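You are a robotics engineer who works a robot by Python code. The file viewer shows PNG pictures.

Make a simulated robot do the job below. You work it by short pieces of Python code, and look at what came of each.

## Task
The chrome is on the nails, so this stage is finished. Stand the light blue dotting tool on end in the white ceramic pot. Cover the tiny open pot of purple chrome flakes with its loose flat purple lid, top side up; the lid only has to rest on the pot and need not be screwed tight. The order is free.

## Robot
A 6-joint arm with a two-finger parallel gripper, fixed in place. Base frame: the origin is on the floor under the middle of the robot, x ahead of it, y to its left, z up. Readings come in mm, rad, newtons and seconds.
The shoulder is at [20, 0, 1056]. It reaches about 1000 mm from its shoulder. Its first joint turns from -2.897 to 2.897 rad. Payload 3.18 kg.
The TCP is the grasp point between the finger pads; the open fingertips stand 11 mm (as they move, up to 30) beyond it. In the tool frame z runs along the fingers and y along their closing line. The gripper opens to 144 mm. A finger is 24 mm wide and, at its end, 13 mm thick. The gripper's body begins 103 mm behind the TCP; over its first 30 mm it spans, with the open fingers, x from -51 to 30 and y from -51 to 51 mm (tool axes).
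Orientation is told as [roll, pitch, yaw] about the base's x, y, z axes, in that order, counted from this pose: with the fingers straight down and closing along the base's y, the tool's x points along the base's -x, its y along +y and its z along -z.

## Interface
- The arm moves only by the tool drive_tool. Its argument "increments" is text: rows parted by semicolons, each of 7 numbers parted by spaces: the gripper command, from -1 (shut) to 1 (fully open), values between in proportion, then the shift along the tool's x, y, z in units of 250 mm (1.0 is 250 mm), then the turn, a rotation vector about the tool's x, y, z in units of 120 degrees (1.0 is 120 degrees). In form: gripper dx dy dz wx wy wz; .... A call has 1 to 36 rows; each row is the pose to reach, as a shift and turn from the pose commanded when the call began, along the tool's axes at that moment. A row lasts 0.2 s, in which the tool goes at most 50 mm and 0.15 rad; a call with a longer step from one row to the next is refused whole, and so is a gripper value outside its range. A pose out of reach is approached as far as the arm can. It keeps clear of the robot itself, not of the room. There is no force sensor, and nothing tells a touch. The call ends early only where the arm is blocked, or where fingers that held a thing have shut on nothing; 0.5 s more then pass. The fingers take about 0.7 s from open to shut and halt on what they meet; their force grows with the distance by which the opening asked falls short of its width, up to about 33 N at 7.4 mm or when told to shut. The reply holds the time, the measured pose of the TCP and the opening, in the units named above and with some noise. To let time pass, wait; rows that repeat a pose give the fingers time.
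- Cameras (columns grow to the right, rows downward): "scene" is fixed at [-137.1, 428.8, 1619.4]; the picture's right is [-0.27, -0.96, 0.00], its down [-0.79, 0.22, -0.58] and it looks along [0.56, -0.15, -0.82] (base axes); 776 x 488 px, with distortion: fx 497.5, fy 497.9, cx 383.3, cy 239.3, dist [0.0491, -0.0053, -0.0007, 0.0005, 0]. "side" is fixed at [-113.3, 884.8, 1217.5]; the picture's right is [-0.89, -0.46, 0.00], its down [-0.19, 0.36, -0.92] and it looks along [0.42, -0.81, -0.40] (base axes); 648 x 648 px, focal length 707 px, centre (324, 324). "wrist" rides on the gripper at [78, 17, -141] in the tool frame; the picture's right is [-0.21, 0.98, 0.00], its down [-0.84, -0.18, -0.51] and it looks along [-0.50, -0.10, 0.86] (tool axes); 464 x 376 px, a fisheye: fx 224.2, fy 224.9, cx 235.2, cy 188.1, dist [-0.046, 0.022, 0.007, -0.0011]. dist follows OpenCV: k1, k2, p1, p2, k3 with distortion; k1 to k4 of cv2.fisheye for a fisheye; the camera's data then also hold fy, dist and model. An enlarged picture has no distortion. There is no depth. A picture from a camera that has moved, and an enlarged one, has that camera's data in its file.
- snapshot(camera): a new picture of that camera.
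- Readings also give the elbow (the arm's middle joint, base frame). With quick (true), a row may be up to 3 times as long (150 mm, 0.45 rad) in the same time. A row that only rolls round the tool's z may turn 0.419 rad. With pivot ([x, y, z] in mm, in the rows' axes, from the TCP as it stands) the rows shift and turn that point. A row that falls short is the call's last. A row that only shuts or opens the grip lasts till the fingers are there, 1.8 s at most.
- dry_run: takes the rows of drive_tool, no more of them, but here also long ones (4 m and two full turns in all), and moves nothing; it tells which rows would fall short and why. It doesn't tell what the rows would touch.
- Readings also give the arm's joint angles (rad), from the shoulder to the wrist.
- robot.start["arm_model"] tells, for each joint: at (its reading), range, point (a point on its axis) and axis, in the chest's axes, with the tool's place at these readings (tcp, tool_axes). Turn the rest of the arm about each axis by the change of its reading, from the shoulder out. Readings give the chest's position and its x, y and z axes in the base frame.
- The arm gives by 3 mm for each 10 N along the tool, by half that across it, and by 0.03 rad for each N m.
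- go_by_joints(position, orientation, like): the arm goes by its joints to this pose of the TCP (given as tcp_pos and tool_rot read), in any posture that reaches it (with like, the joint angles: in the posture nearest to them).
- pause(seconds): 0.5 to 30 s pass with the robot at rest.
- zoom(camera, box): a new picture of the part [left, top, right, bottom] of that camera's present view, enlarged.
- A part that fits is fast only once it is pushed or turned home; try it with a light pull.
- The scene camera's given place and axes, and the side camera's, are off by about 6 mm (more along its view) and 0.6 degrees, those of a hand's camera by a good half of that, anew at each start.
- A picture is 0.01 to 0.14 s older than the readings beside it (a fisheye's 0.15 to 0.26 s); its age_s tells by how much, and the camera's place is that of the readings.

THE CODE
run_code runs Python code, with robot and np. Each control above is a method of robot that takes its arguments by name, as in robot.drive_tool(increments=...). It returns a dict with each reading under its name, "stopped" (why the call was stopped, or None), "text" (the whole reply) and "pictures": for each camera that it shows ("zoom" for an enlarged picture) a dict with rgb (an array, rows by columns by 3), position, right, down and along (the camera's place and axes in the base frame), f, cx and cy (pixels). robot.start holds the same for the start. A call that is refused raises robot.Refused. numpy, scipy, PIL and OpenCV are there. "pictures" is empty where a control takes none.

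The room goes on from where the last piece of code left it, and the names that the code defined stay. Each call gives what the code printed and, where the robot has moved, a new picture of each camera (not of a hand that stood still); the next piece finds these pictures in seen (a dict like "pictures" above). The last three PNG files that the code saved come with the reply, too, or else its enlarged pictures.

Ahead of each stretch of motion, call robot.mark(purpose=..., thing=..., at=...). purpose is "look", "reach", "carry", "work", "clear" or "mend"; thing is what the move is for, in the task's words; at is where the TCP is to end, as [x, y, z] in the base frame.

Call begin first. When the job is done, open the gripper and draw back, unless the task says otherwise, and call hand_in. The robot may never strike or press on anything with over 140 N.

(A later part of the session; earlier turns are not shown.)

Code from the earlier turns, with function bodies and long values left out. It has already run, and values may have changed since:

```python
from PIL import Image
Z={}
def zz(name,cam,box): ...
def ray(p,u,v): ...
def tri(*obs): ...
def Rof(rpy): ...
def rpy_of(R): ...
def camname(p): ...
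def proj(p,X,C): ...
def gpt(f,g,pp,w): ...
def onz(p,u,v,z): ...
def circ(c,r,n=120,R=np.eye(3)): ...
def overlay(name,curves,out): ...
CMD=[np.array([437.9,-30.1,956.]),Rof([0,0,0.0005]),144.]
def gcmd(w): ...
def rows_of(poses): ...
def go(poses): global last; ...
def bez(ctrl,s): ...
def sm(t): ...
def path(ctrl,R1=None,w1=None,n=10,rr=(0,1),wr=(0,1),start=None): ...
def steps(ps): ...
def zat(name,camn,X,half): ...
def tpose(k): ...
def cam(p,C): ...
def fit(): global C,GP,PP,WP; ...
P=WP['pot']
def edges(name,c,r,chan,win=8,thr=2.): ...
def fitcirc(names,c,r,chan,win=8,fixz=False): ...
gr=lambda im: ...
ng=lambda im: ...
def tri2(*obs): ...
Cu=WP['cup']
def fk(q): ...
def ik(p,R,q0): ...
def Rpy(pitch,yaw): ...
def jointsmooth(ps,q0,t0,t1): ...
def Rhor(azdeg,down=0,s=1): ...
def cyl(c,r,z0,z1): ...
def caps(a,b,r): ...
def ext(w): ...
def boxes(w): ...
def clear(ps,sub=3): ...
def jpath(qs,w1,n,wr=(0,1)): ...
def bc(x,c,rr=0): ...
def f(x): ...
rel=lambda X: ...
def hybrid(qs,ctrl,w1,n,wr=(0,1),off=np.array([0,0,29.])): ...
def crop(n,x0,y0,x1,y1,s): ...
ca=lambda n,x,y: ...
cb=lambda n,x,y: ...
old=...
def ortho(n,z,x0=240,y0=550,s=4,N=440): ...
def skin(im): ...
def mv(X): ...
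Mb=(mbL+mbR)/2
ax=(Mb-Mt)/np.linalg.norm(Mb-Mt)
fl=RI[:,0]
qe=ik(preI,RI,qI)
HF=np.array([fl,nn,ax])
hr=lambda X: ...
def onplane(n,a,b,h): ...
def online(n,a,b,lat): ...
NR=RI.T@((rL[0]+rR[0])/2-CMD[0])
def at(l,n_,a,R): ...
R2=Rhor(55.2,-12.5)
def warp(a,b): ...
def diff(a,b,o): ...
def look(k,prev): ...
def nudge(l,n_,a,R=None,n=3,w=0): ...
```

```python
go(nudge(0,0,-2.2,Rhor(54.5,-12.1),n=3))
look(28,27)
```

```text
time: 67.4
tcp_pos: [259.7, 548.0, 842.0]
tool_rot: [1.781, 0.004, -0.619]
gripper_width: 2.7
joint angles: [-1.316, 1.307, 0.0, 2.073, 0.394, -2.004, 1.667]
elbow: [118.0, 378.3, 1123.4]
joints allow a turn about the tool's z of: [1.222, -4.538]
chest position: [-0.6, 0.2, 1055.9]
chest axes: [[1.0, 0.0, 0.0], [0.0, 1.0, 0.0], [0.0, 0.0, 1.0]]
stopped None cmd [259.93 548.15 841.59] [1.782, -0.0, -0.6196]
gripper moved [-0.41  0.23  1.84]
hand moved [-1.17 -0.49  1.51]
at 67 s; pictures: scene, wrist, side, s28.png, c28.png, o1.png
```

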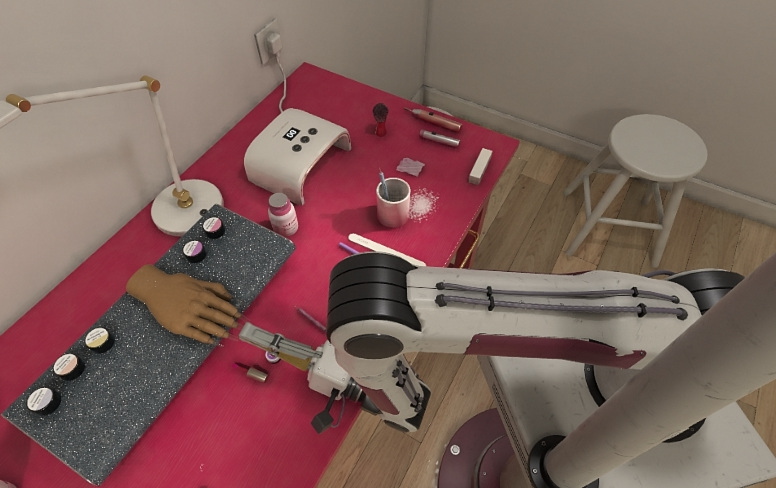

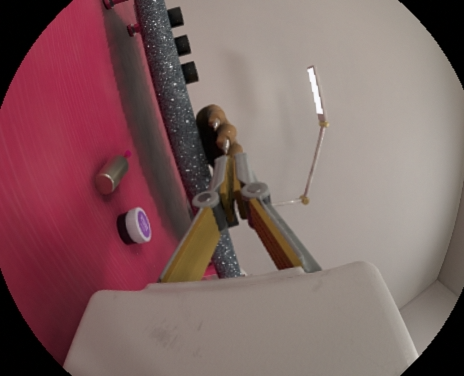

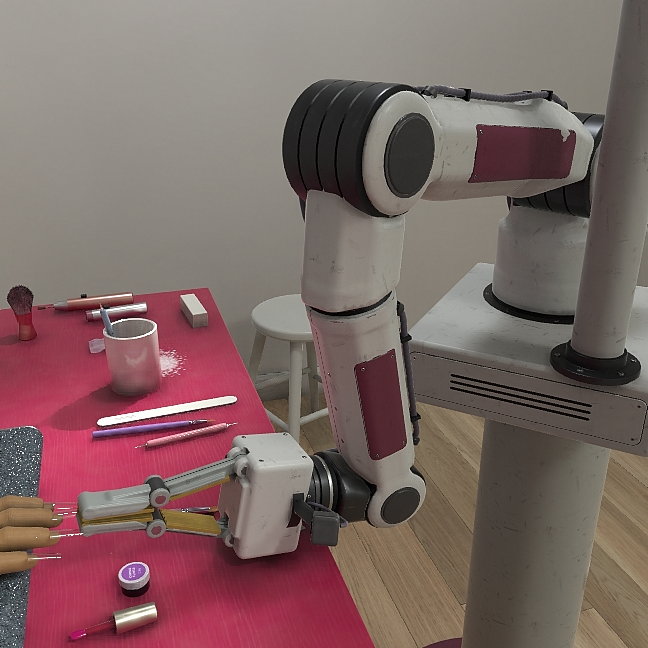

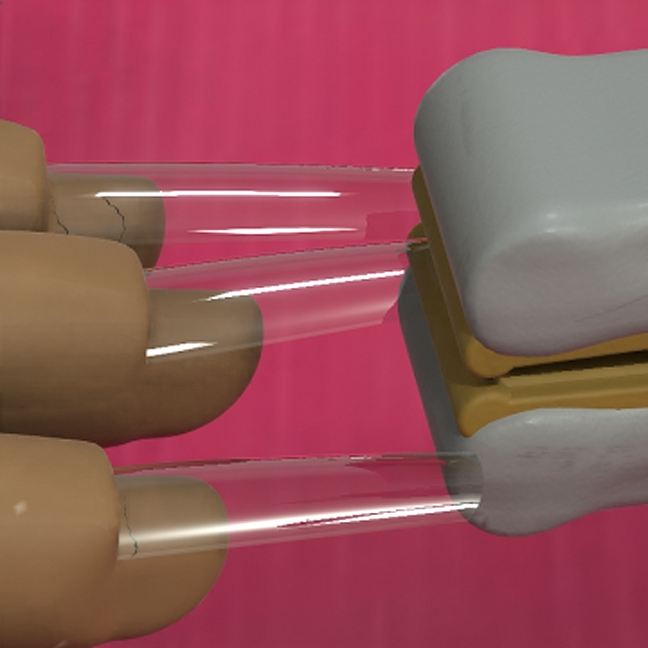

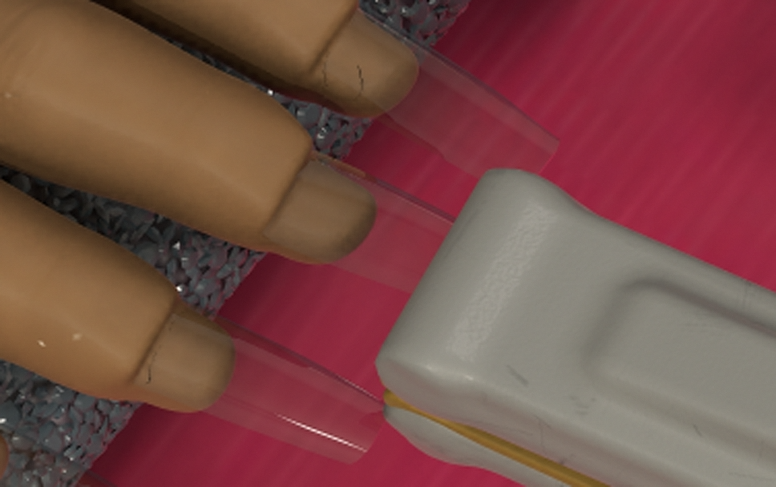

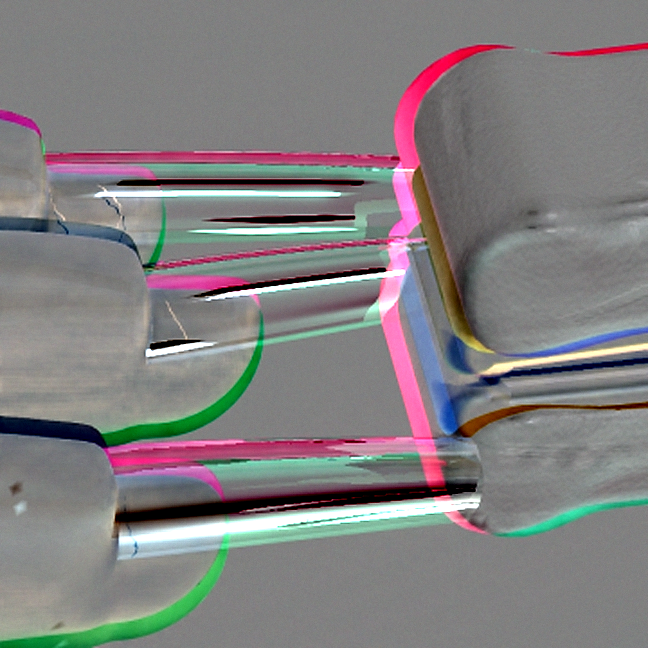

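```python
zat('w28','wrist',Mb-ax*12,40)
Image.fromarray(np.clip(np.hstack([crop('w26',150,40,290,240,4),crop('w28',150,40,290,240,4)])*1.5,0,255).astype('uint8')).save('o2.png')
Image.fromarray(np.clip(np.vstack([crop('s%d'%k,120,230,480,390,2.5) for k in (23,26,28)])*1.3,0,255).astype('uint8')).save('o1.png')
Image.fromarray(np.clip(np.vstack([crop('s%d'%k,90,425,530,570,2.3) for k in (23,26,27,28)])*1.3,0,255).astype('uint8')).save('o3.png')
```

```text
at 67 s; pictures: o2.png, o1.png, o3.png
```

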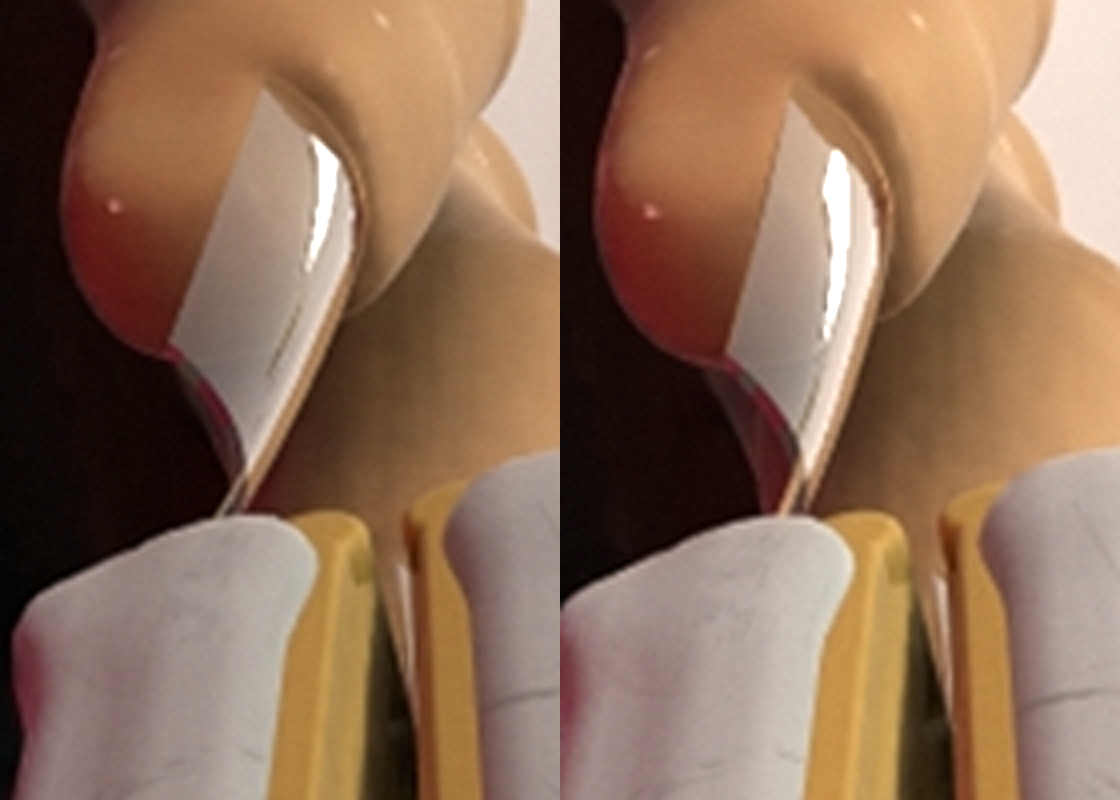

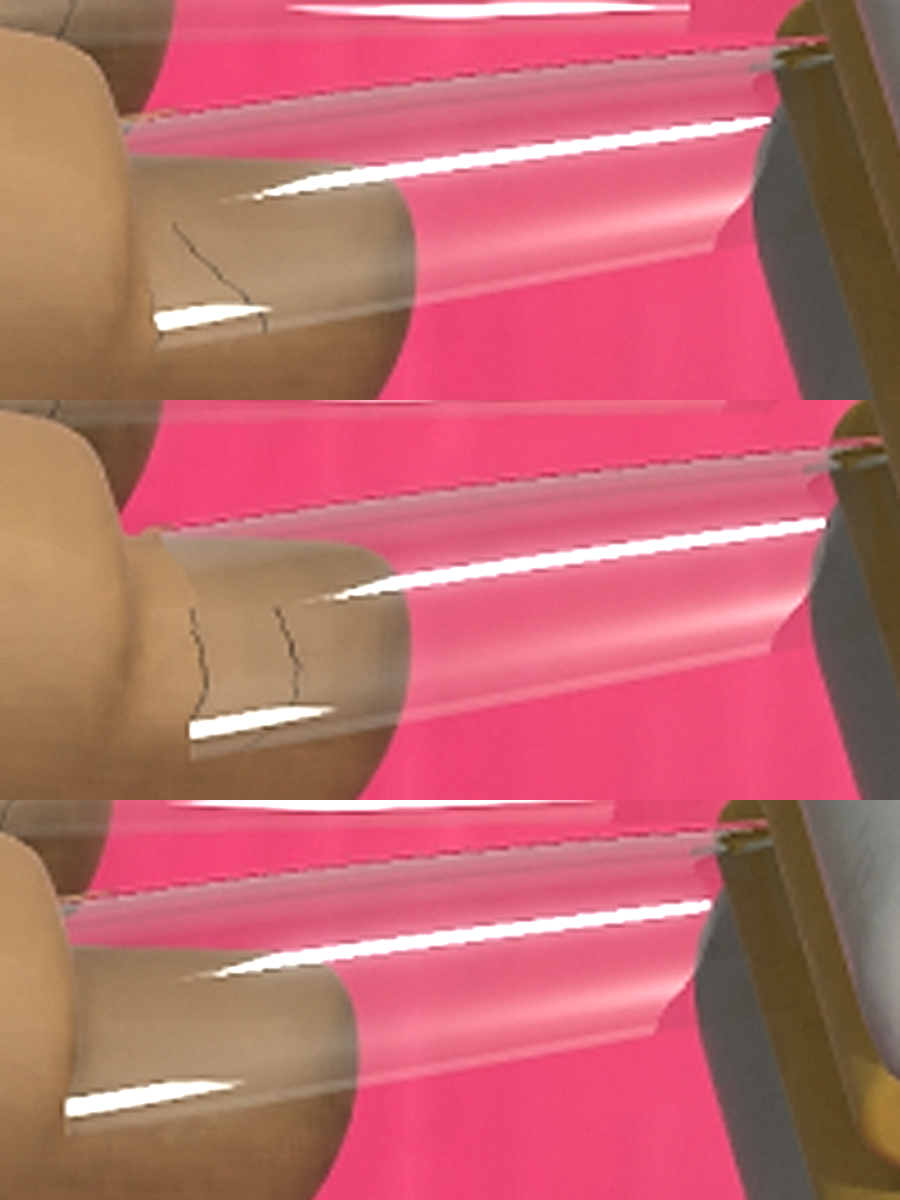

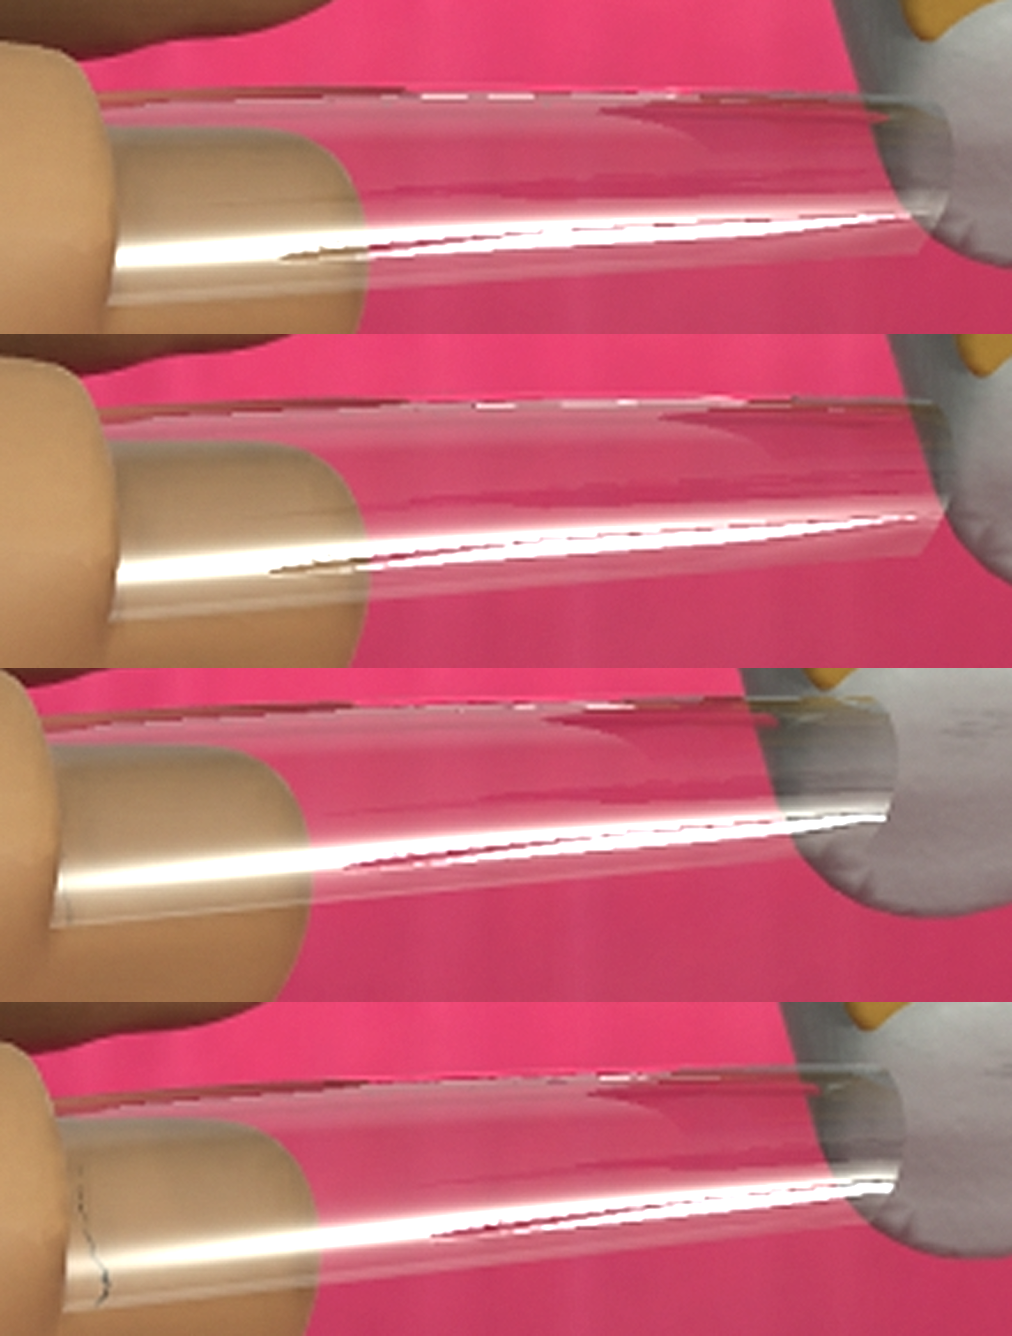

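```python
ps=nudge(0,-1.1,0.3,n=2); p1=ps[-1][0]
ps+=[(p1-fl*s,CMD[1],0) for s in (.5,1.1,1.4)]
go(ps)
look(29,28)
```

```text
time: 68.5
tcp_pos: [260.9, 548.4, 840.0]
tool_rot: [1.781, 0.004, -0.619]
gripper_width: 2.7
joint angles: [-1.311, 1.311, 0.0, 2.072, 0.389, -2.005, 1.665]
elbow: [122.1, 376.1, 1120.9]
joints allow a turn about the tool's z of: [1.222, -4.538]
chest position: [-0.6, 0.2, 1055.9]
chest axes: [[1.0, 0.0, 0.0], [0.0, 1.0, 0.0], [0.0, 0.0, 1.0]]
stopped None cmd [261.42 547.8  840.64] [1.782, -0.0, -0.6196]
gripper moved [-1.69 -1.3   1.73]
hand moved [-1.19 -0.53  1.49]
at 69 s; pictures: scene, wrist, side, s29.png, c29.png, o1.png
```

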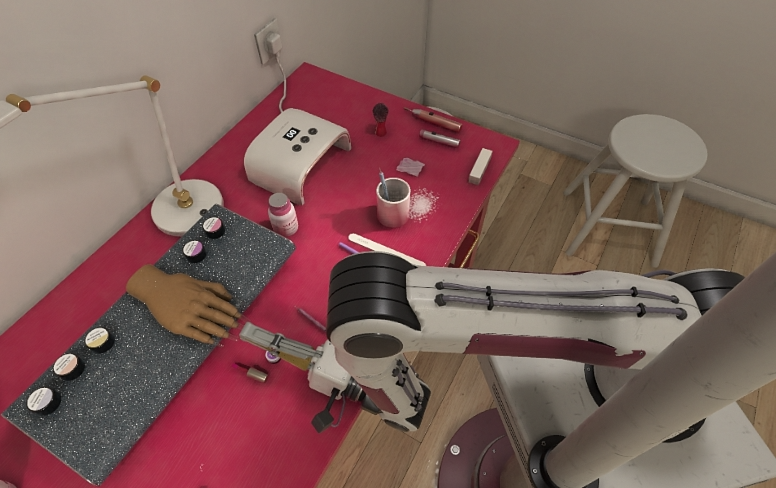

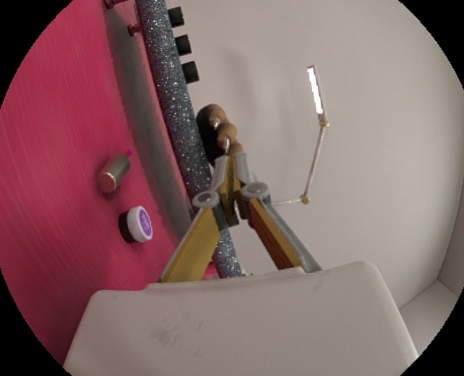

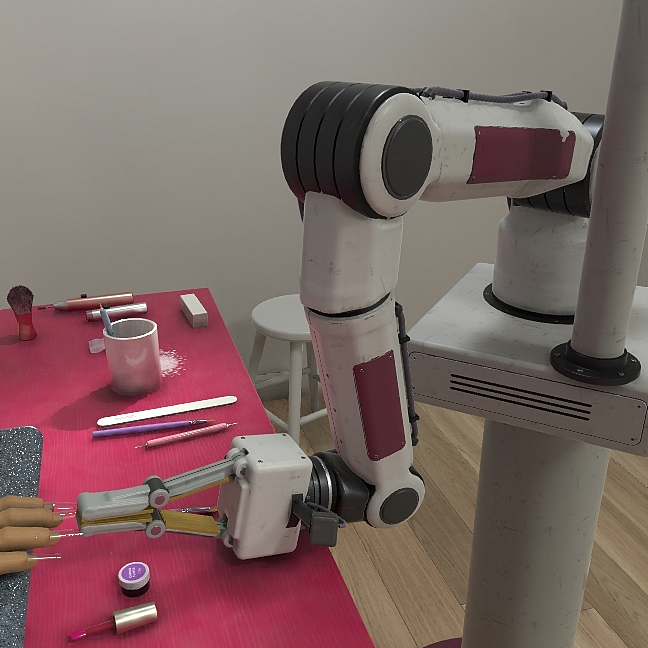

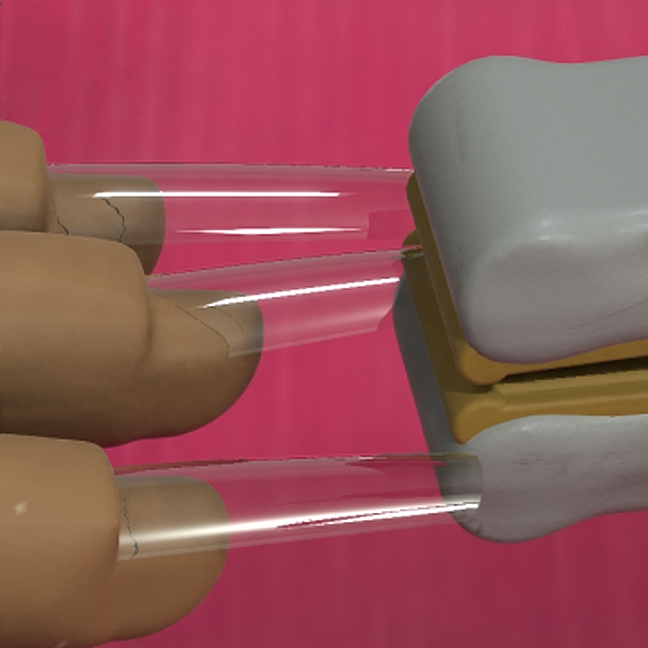

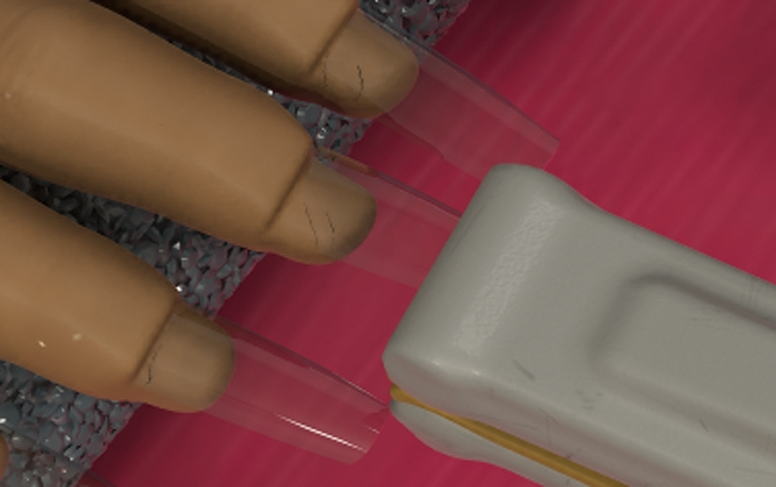

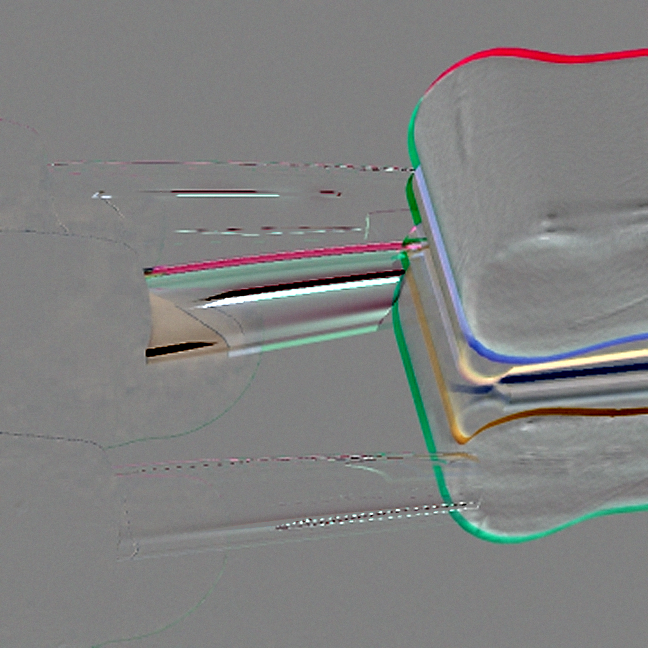

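```python
go(nudge(0.15,-3.0,1.0,Rhor(54.5,-11.8),n=5))
look(30,29)
```

```text
time: 69.7
tcp_pos: [260.5, 548.3, 837.8]
tool_rot: [1.776, -0.003, -0.618]
gripper_width: 2.7
joint angles: [-1.311, 1.311, 0.0, 2.068, 0.387, -1.997, 1.66]
elbow: [122.1, 376.1, 1120.9]
joints allow a turn about the tool's z of: [1.222, -4.538]
chest position: [-0.7, 0.1, 1055.9]
chest axes: [[1.0, 0.0, 0.0001], [0.0, 1.0, 0.0001], [-0.0001, -0.0001, 1.0]]
stopped None cmd [262.44 549.36 838.35] [1.7767, 0.0, -0.6196]
gripper moved [-1.59 -3.3   2.31]
hand moved [-1.95 -1.12  1.22]
at 70 s; pictures: scene, wrist, side, s30.png, c30.png, o1.png
```

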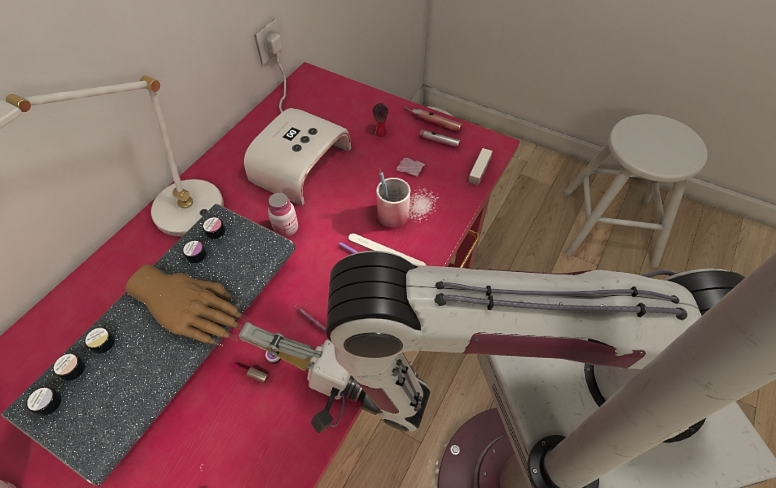

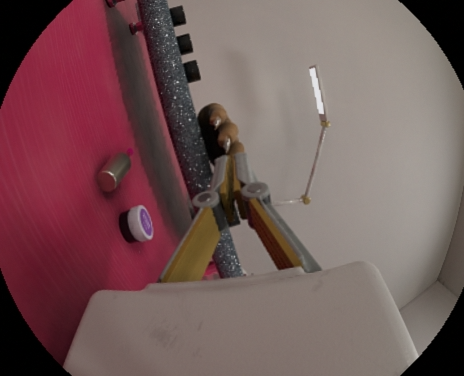

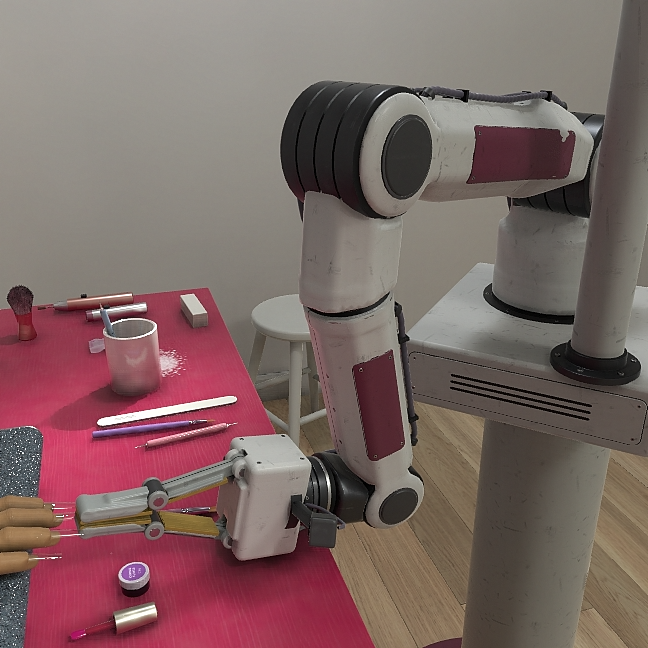

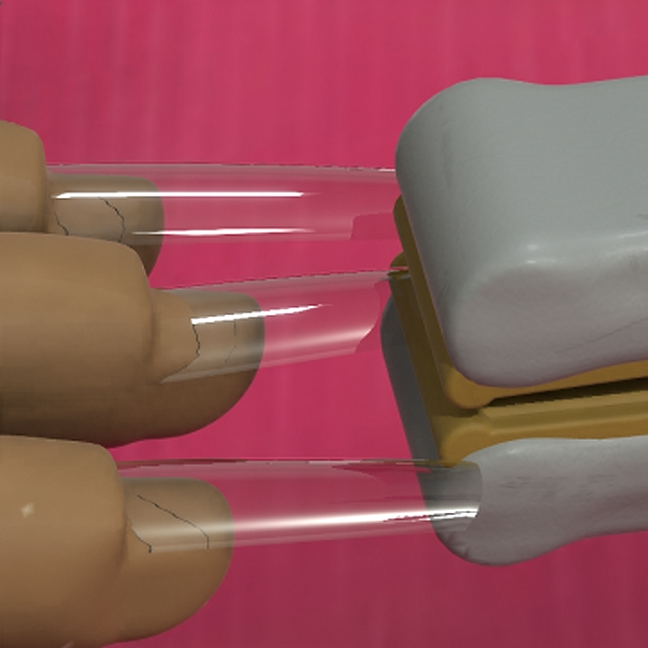

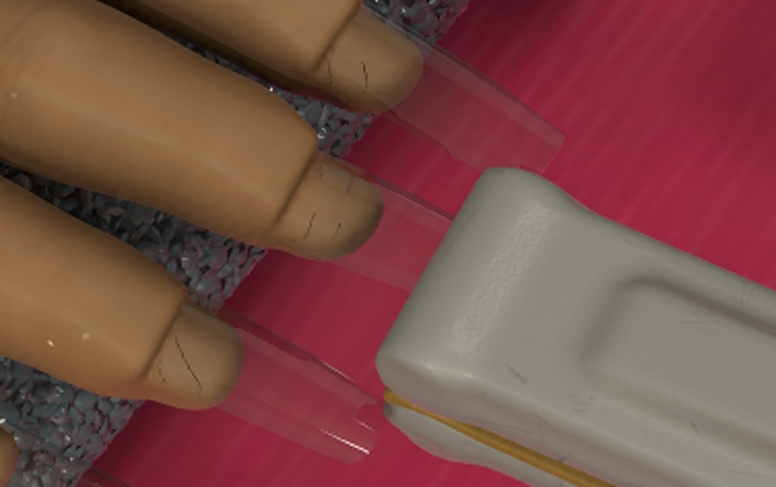

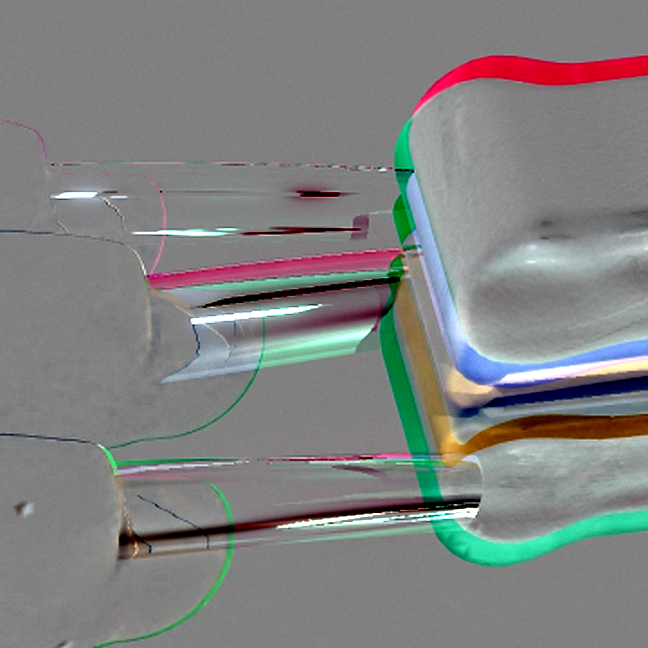

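```python
go(nudge(-0.1,0.5,0,Rhor(57.3,-11.8),n=3))
look(31,30)
```

```text
time: 70.7
tcp_pos: [262.6, 546.2, 838.2]
tool_rot: [1.774, 0.005, -0.578]
gripper_width: 2.7
joint angles: [-1.274, 1.307, 0.0, 2.082, 0.305, -2.011, 1.649]
elbow: [134.7, 373.3, 1119.7]
joints allow a turn about the tool's z of: [1.222, -4.538]
chest position: [-0.7, 0.1, 1055.9]
chest axes: [[1.0, 0.0, 0.0001], [0.0, 1.0, 0.0001], [-0.0001, -0.0001, 1.0]]
stopped None cmd [264.19 547.76 838.83] [1.7767, 0.0, -0.5707]
gripper moved [-2.88 -2.81  2.31]
hand moved [-2.69 -0.89  1.66]
at 71 s; pictures: scene, wrist, side, s31.png, c31.png, o1.png
```

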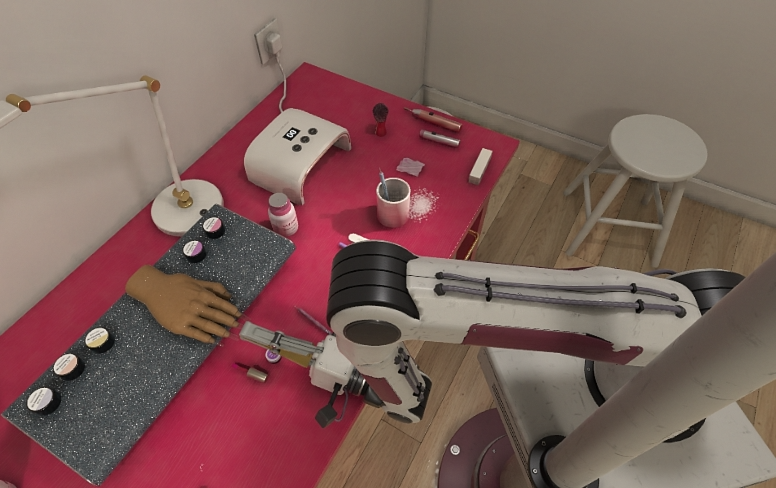

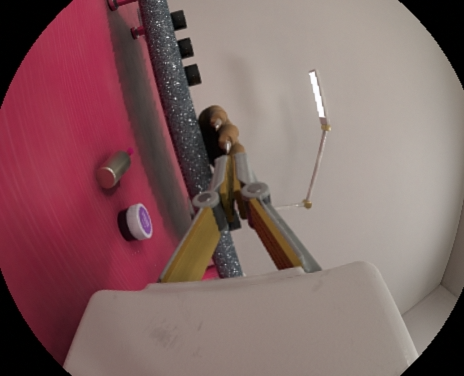

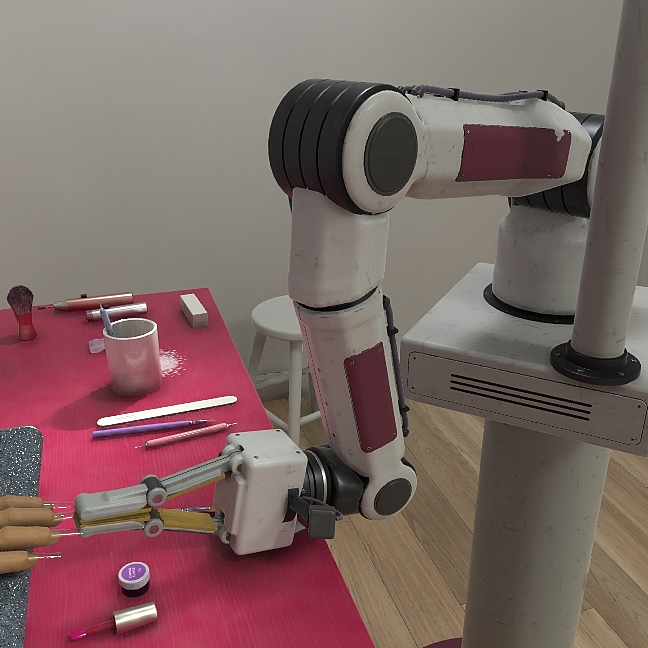

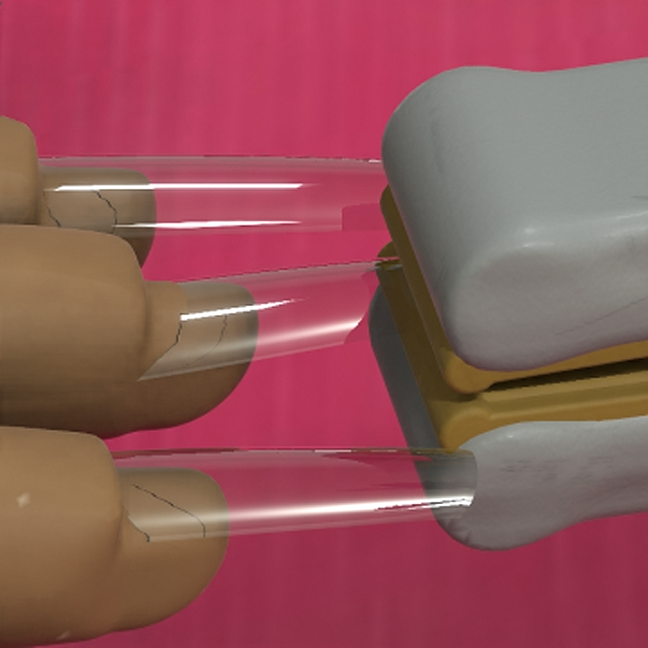

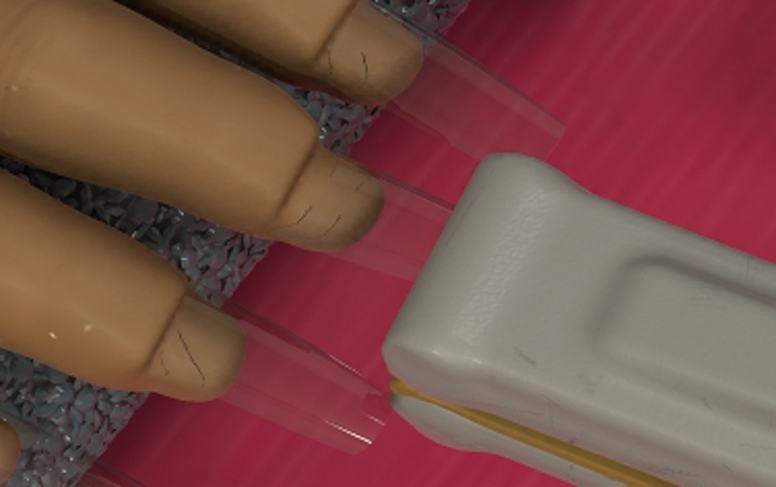

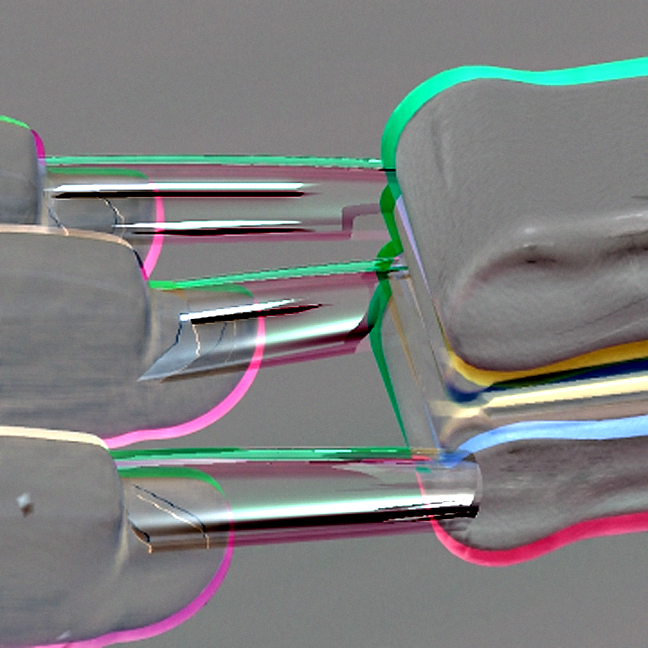

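```python
go([(CMD[0],CMD[1],14),(CMD[0],CMD[1],14)])
zat('s32','side',Mb-ax*12,30); zat('c32','scene',Mb-ax*12,16); zat('w32','wrist',Mb-ax*12,40)
```

```text
time: 71.6
tcp_pos: [262.8, 549.1, 838.0]
tool_rot: [1.774, 0.003, -0.576]
gripper_width: 13.8
joint angles: [-1.274, 1.311, 0.0, 2.079, 0.304, -2.009, 1.648]
elbow: [134.7, 373.3, 1119.7]
joints allow a turn about the tool's z of: [1.222, -4.538]
chest position: [-0.6, 0.2, 1055.9]
chest axes: [[1.0, 0.0, 0.0], [0.0, 1.0, 0.0], [0.0, 0.0, 1.0]]
stopped None cmd [264.19 547.76 838.83] [1.7767, 0.0, -0.5707]
at 72 s; pictures: scene, wrist, side, s32.png, c32.png, w32.png
```

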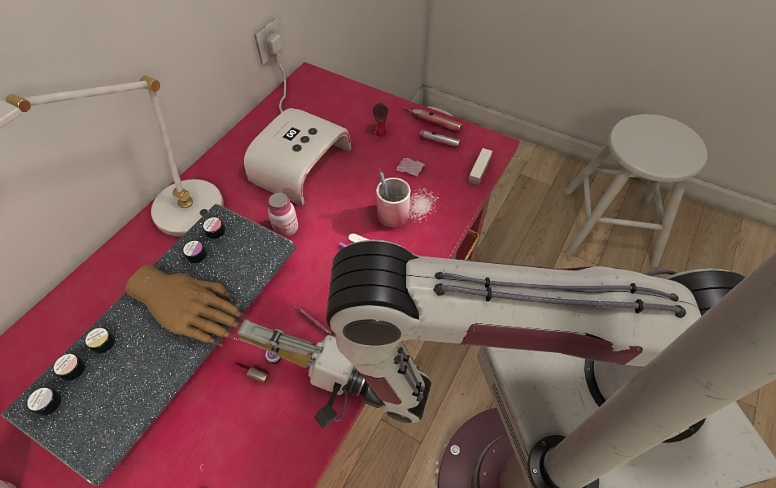

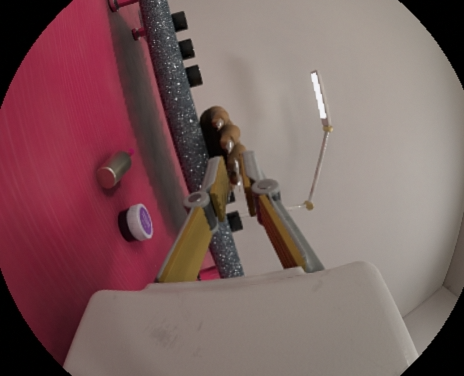

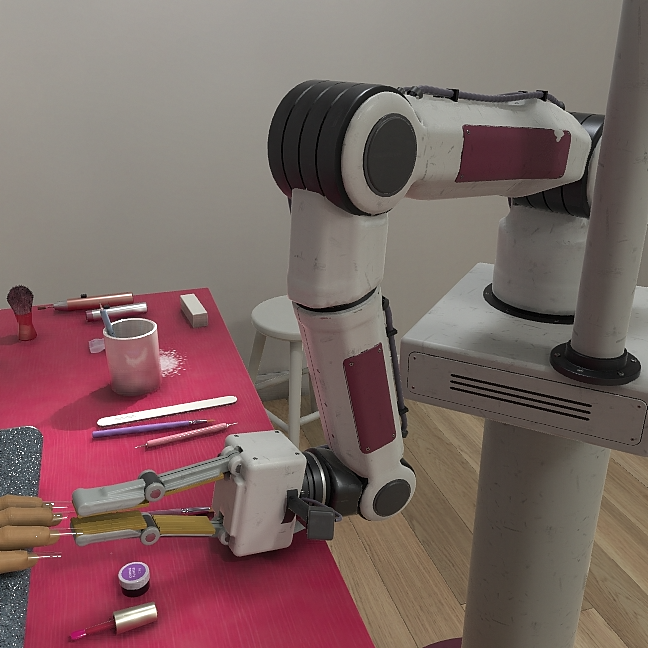

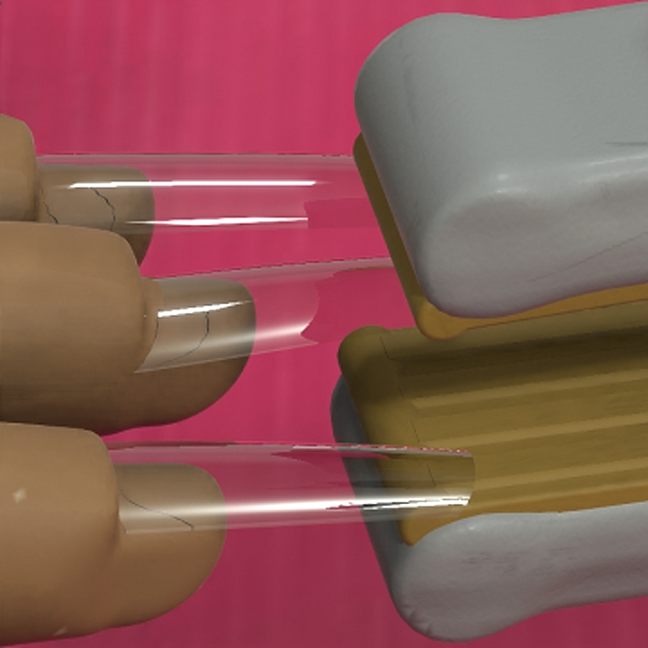

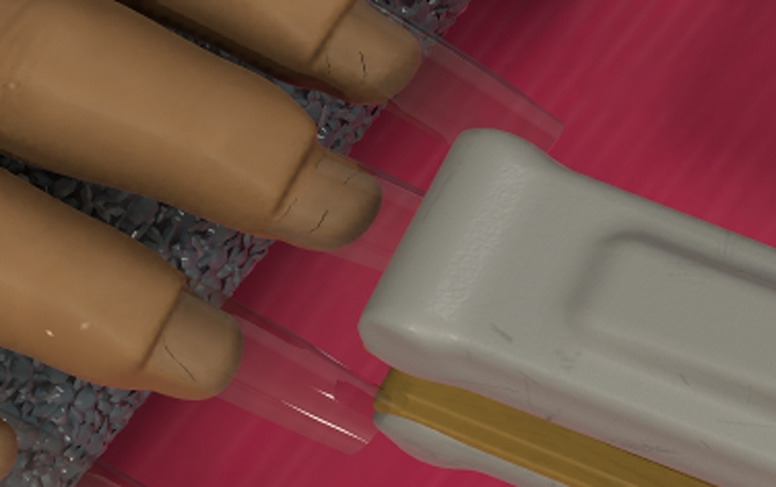

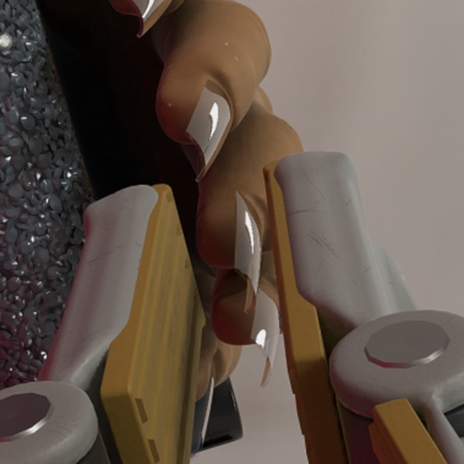

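```python
off=np.array([0,0,28.]); f0=CMD[0]+CMD[1]@off; zt=CMD[1][:,2]; zh=np.r_[zt[:2],0]/np.linalg.norm(zt[:2])
ps=[]
for b,up,th in [(1.5,0,10.8),(5,-.5,9.2),(11,-1,7),(19,0,4.5),(29,4,1.5),(39,12,-2),(47,24,-6),(53,37,-10),(57,48,-13),(58,53,-14.5)]:
    R=Rhor(57.3,-th); ps.append((f0-zh*b+[0,0,up]-R@off,R,14 if b<25 else 30))
steps(ps); q=qe
for p,R,w in ps: q=ik(p,R,q); print(q,fk(q)[2][5])
t=robot.dry_run(increments=rows_of(ps))['text']; print(t)
if t.startswith('every'):
    robot.mark(purpose='clear',thing='practice hand',at=[float(v) for v in ps[-1][0]])
    go(ps)
    zat('s33','side',Mb-ax*12,45); zat('c33','scene',Mb-ax*12,24); zat('w33','wrist',Mb-ax*12,45)
```

```text
max step 16.01339918146085 0.0698131700797732
[-1.27  1.3  -0.    2.1   0.29 -2.    1.64] [122.2  326.53 789.41]
[-1.27  1.28 -0.    2.12  0.29 -1.98  1.65] [119.54 322.39 797.  ]
[-1.28  1.26 -0.    2.17  0.3  -1.96  1.65] [115.44 316.   807.67]
[-1.29  1.22  0.    2.22  0.3  -1.93  1.66] [110.42 308.18 821.43]
[-1.3   1.17 -0.    2.28  0.31 -1.9   1.67] [104.58 299.09 840.8 ]
[-1.3   1.1  -0.    2.35  0.32 -1.83  1.67] [ 99.22 290.74 866.76]
[-1.31  1.01  0.    2.42  0.31 -1.74  1.66] [ 95.67 285.21 899.23]
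[-1.31  0.91  0.    2.47  0.31 -1.62  1.64] [ 93.97 282.56 932.55]
[-1.32  0.82 -0.    2.5   0.31 -1.52  1.63] [ 93.46 281.77 958.64]
[-1.31  0.78 -0.    2.51  0.31 -1.46  1.62] [ 93.91 282.47 971.12]
every row is in reach
time: 74.1
tcp_pos: [231.7, 498.2, 903.8]
tool_rot: [1.312, 0.002, -0.571]
gripper_width: 29.9
joint angles: [-1.318, 0.775, 0.0, 2.513, 0.309, -1.452, 1.618]
elbow: [95.3, 293.0, 1309.9]
joints allow a turn about the tool's z of: [1.396, -4.538]
chest position: [-0.6, 0.2, 1055.9]
chest axes: [[1.0, 0.0, 0.0], [0.0, 1.0, 0.0], [0.0, 0.0, 1.0]]
stopped None cmd [233.02 499.21 904.56] [1.3177, 0.0, -0.5707]
at 74 s; pictures: scene, wrist, side, s33.png, c33.png, w33.png
```

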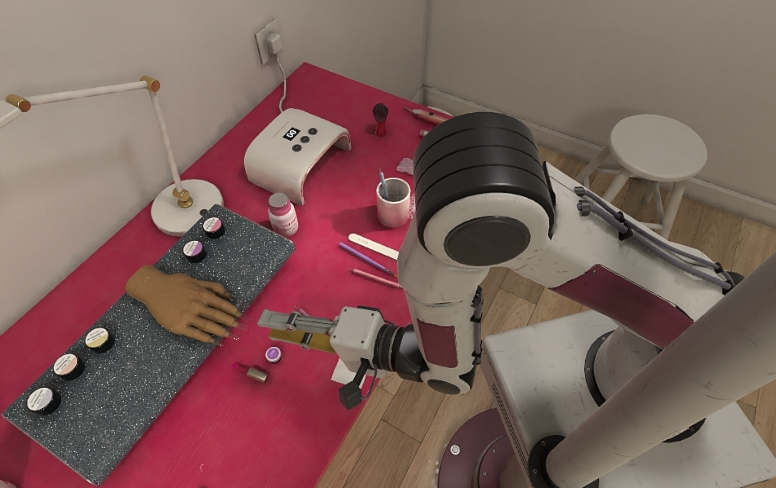

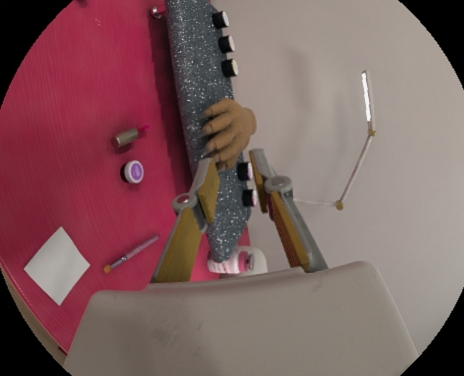

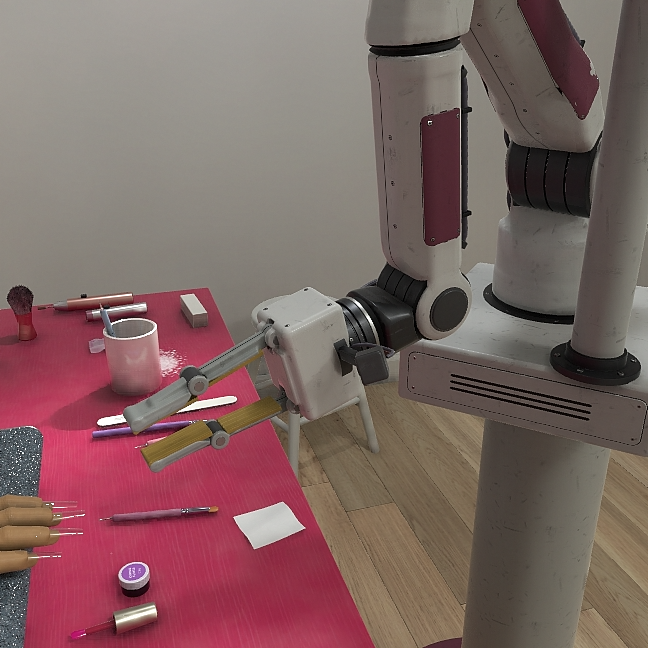

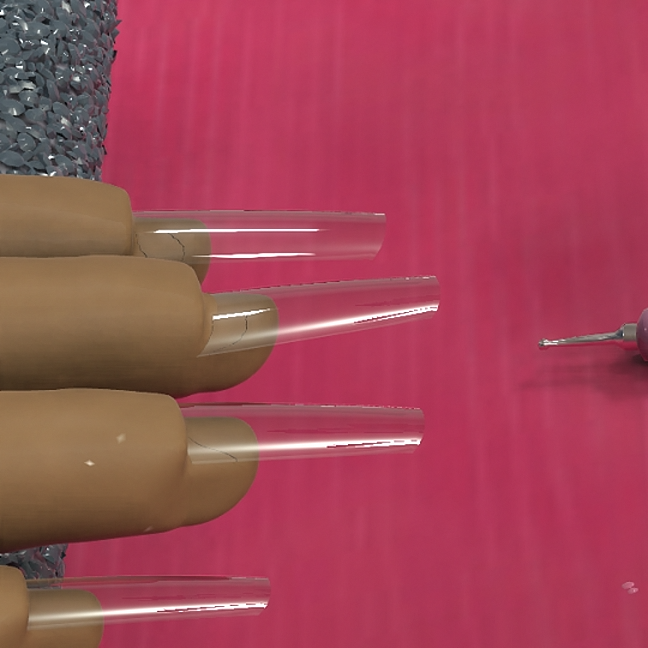

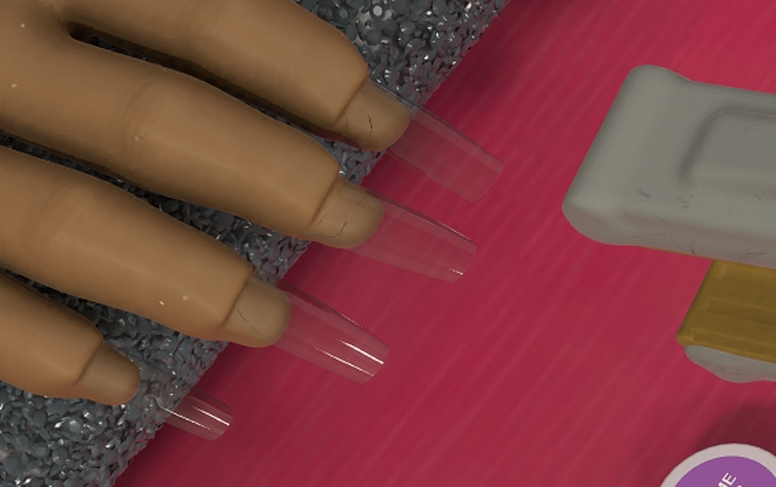

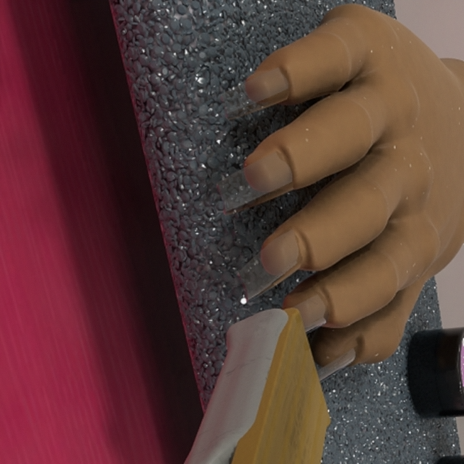

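```python
robot.pause(seconds=3)
zat('s34','side',Mb-ax*12,45); print('nail change',np.abs(Z['s34']['rgb'].astype(int)-Z['s33']['rgb'])[260:370,190:450].mean())
print('nail tip',tri2(('s33',432,318),('c33',458,282)),'was',old['m'][0])
zat('c35','scene',P+[0,0,6],15); zat('c36','scene',Cu,32)
zat('s35','side',P+[0,0,6],30); l4=fitcirc(['s35','c35'],[257.1,536.3,766.3],10.47,gr,12); print(fitcirc(['d','g'],WP['pot'],9.8,gr,6))
zat('s36','side',Cu,60); print('tool change',np.abs(Z['s36']['rgb'].astype(int)-warp('s13','s36'))[160:380,140:260].mean())
Image.fromarray(Z['s34']['rgb']).save('s34.png')
```

```text
nail change 0.8341142191142191
nail tip (array([274.64, 564.31, 840.36]), [0.16, 0.16]) was [262.61 567.89 839.09]
['s35', 'c35'] [257.17 536.46 766.39  10.47] [120, 120] 0.023
['d', 'g'] [257.2  536.28 761.4    9.79] [117, 120] 0.028
[257.2  536.28 761.4    9.79]
tool change 5.6036363636363635
at 77 s; pictures: scene, wrist, side, s35.png, s36.png, s34.png
```

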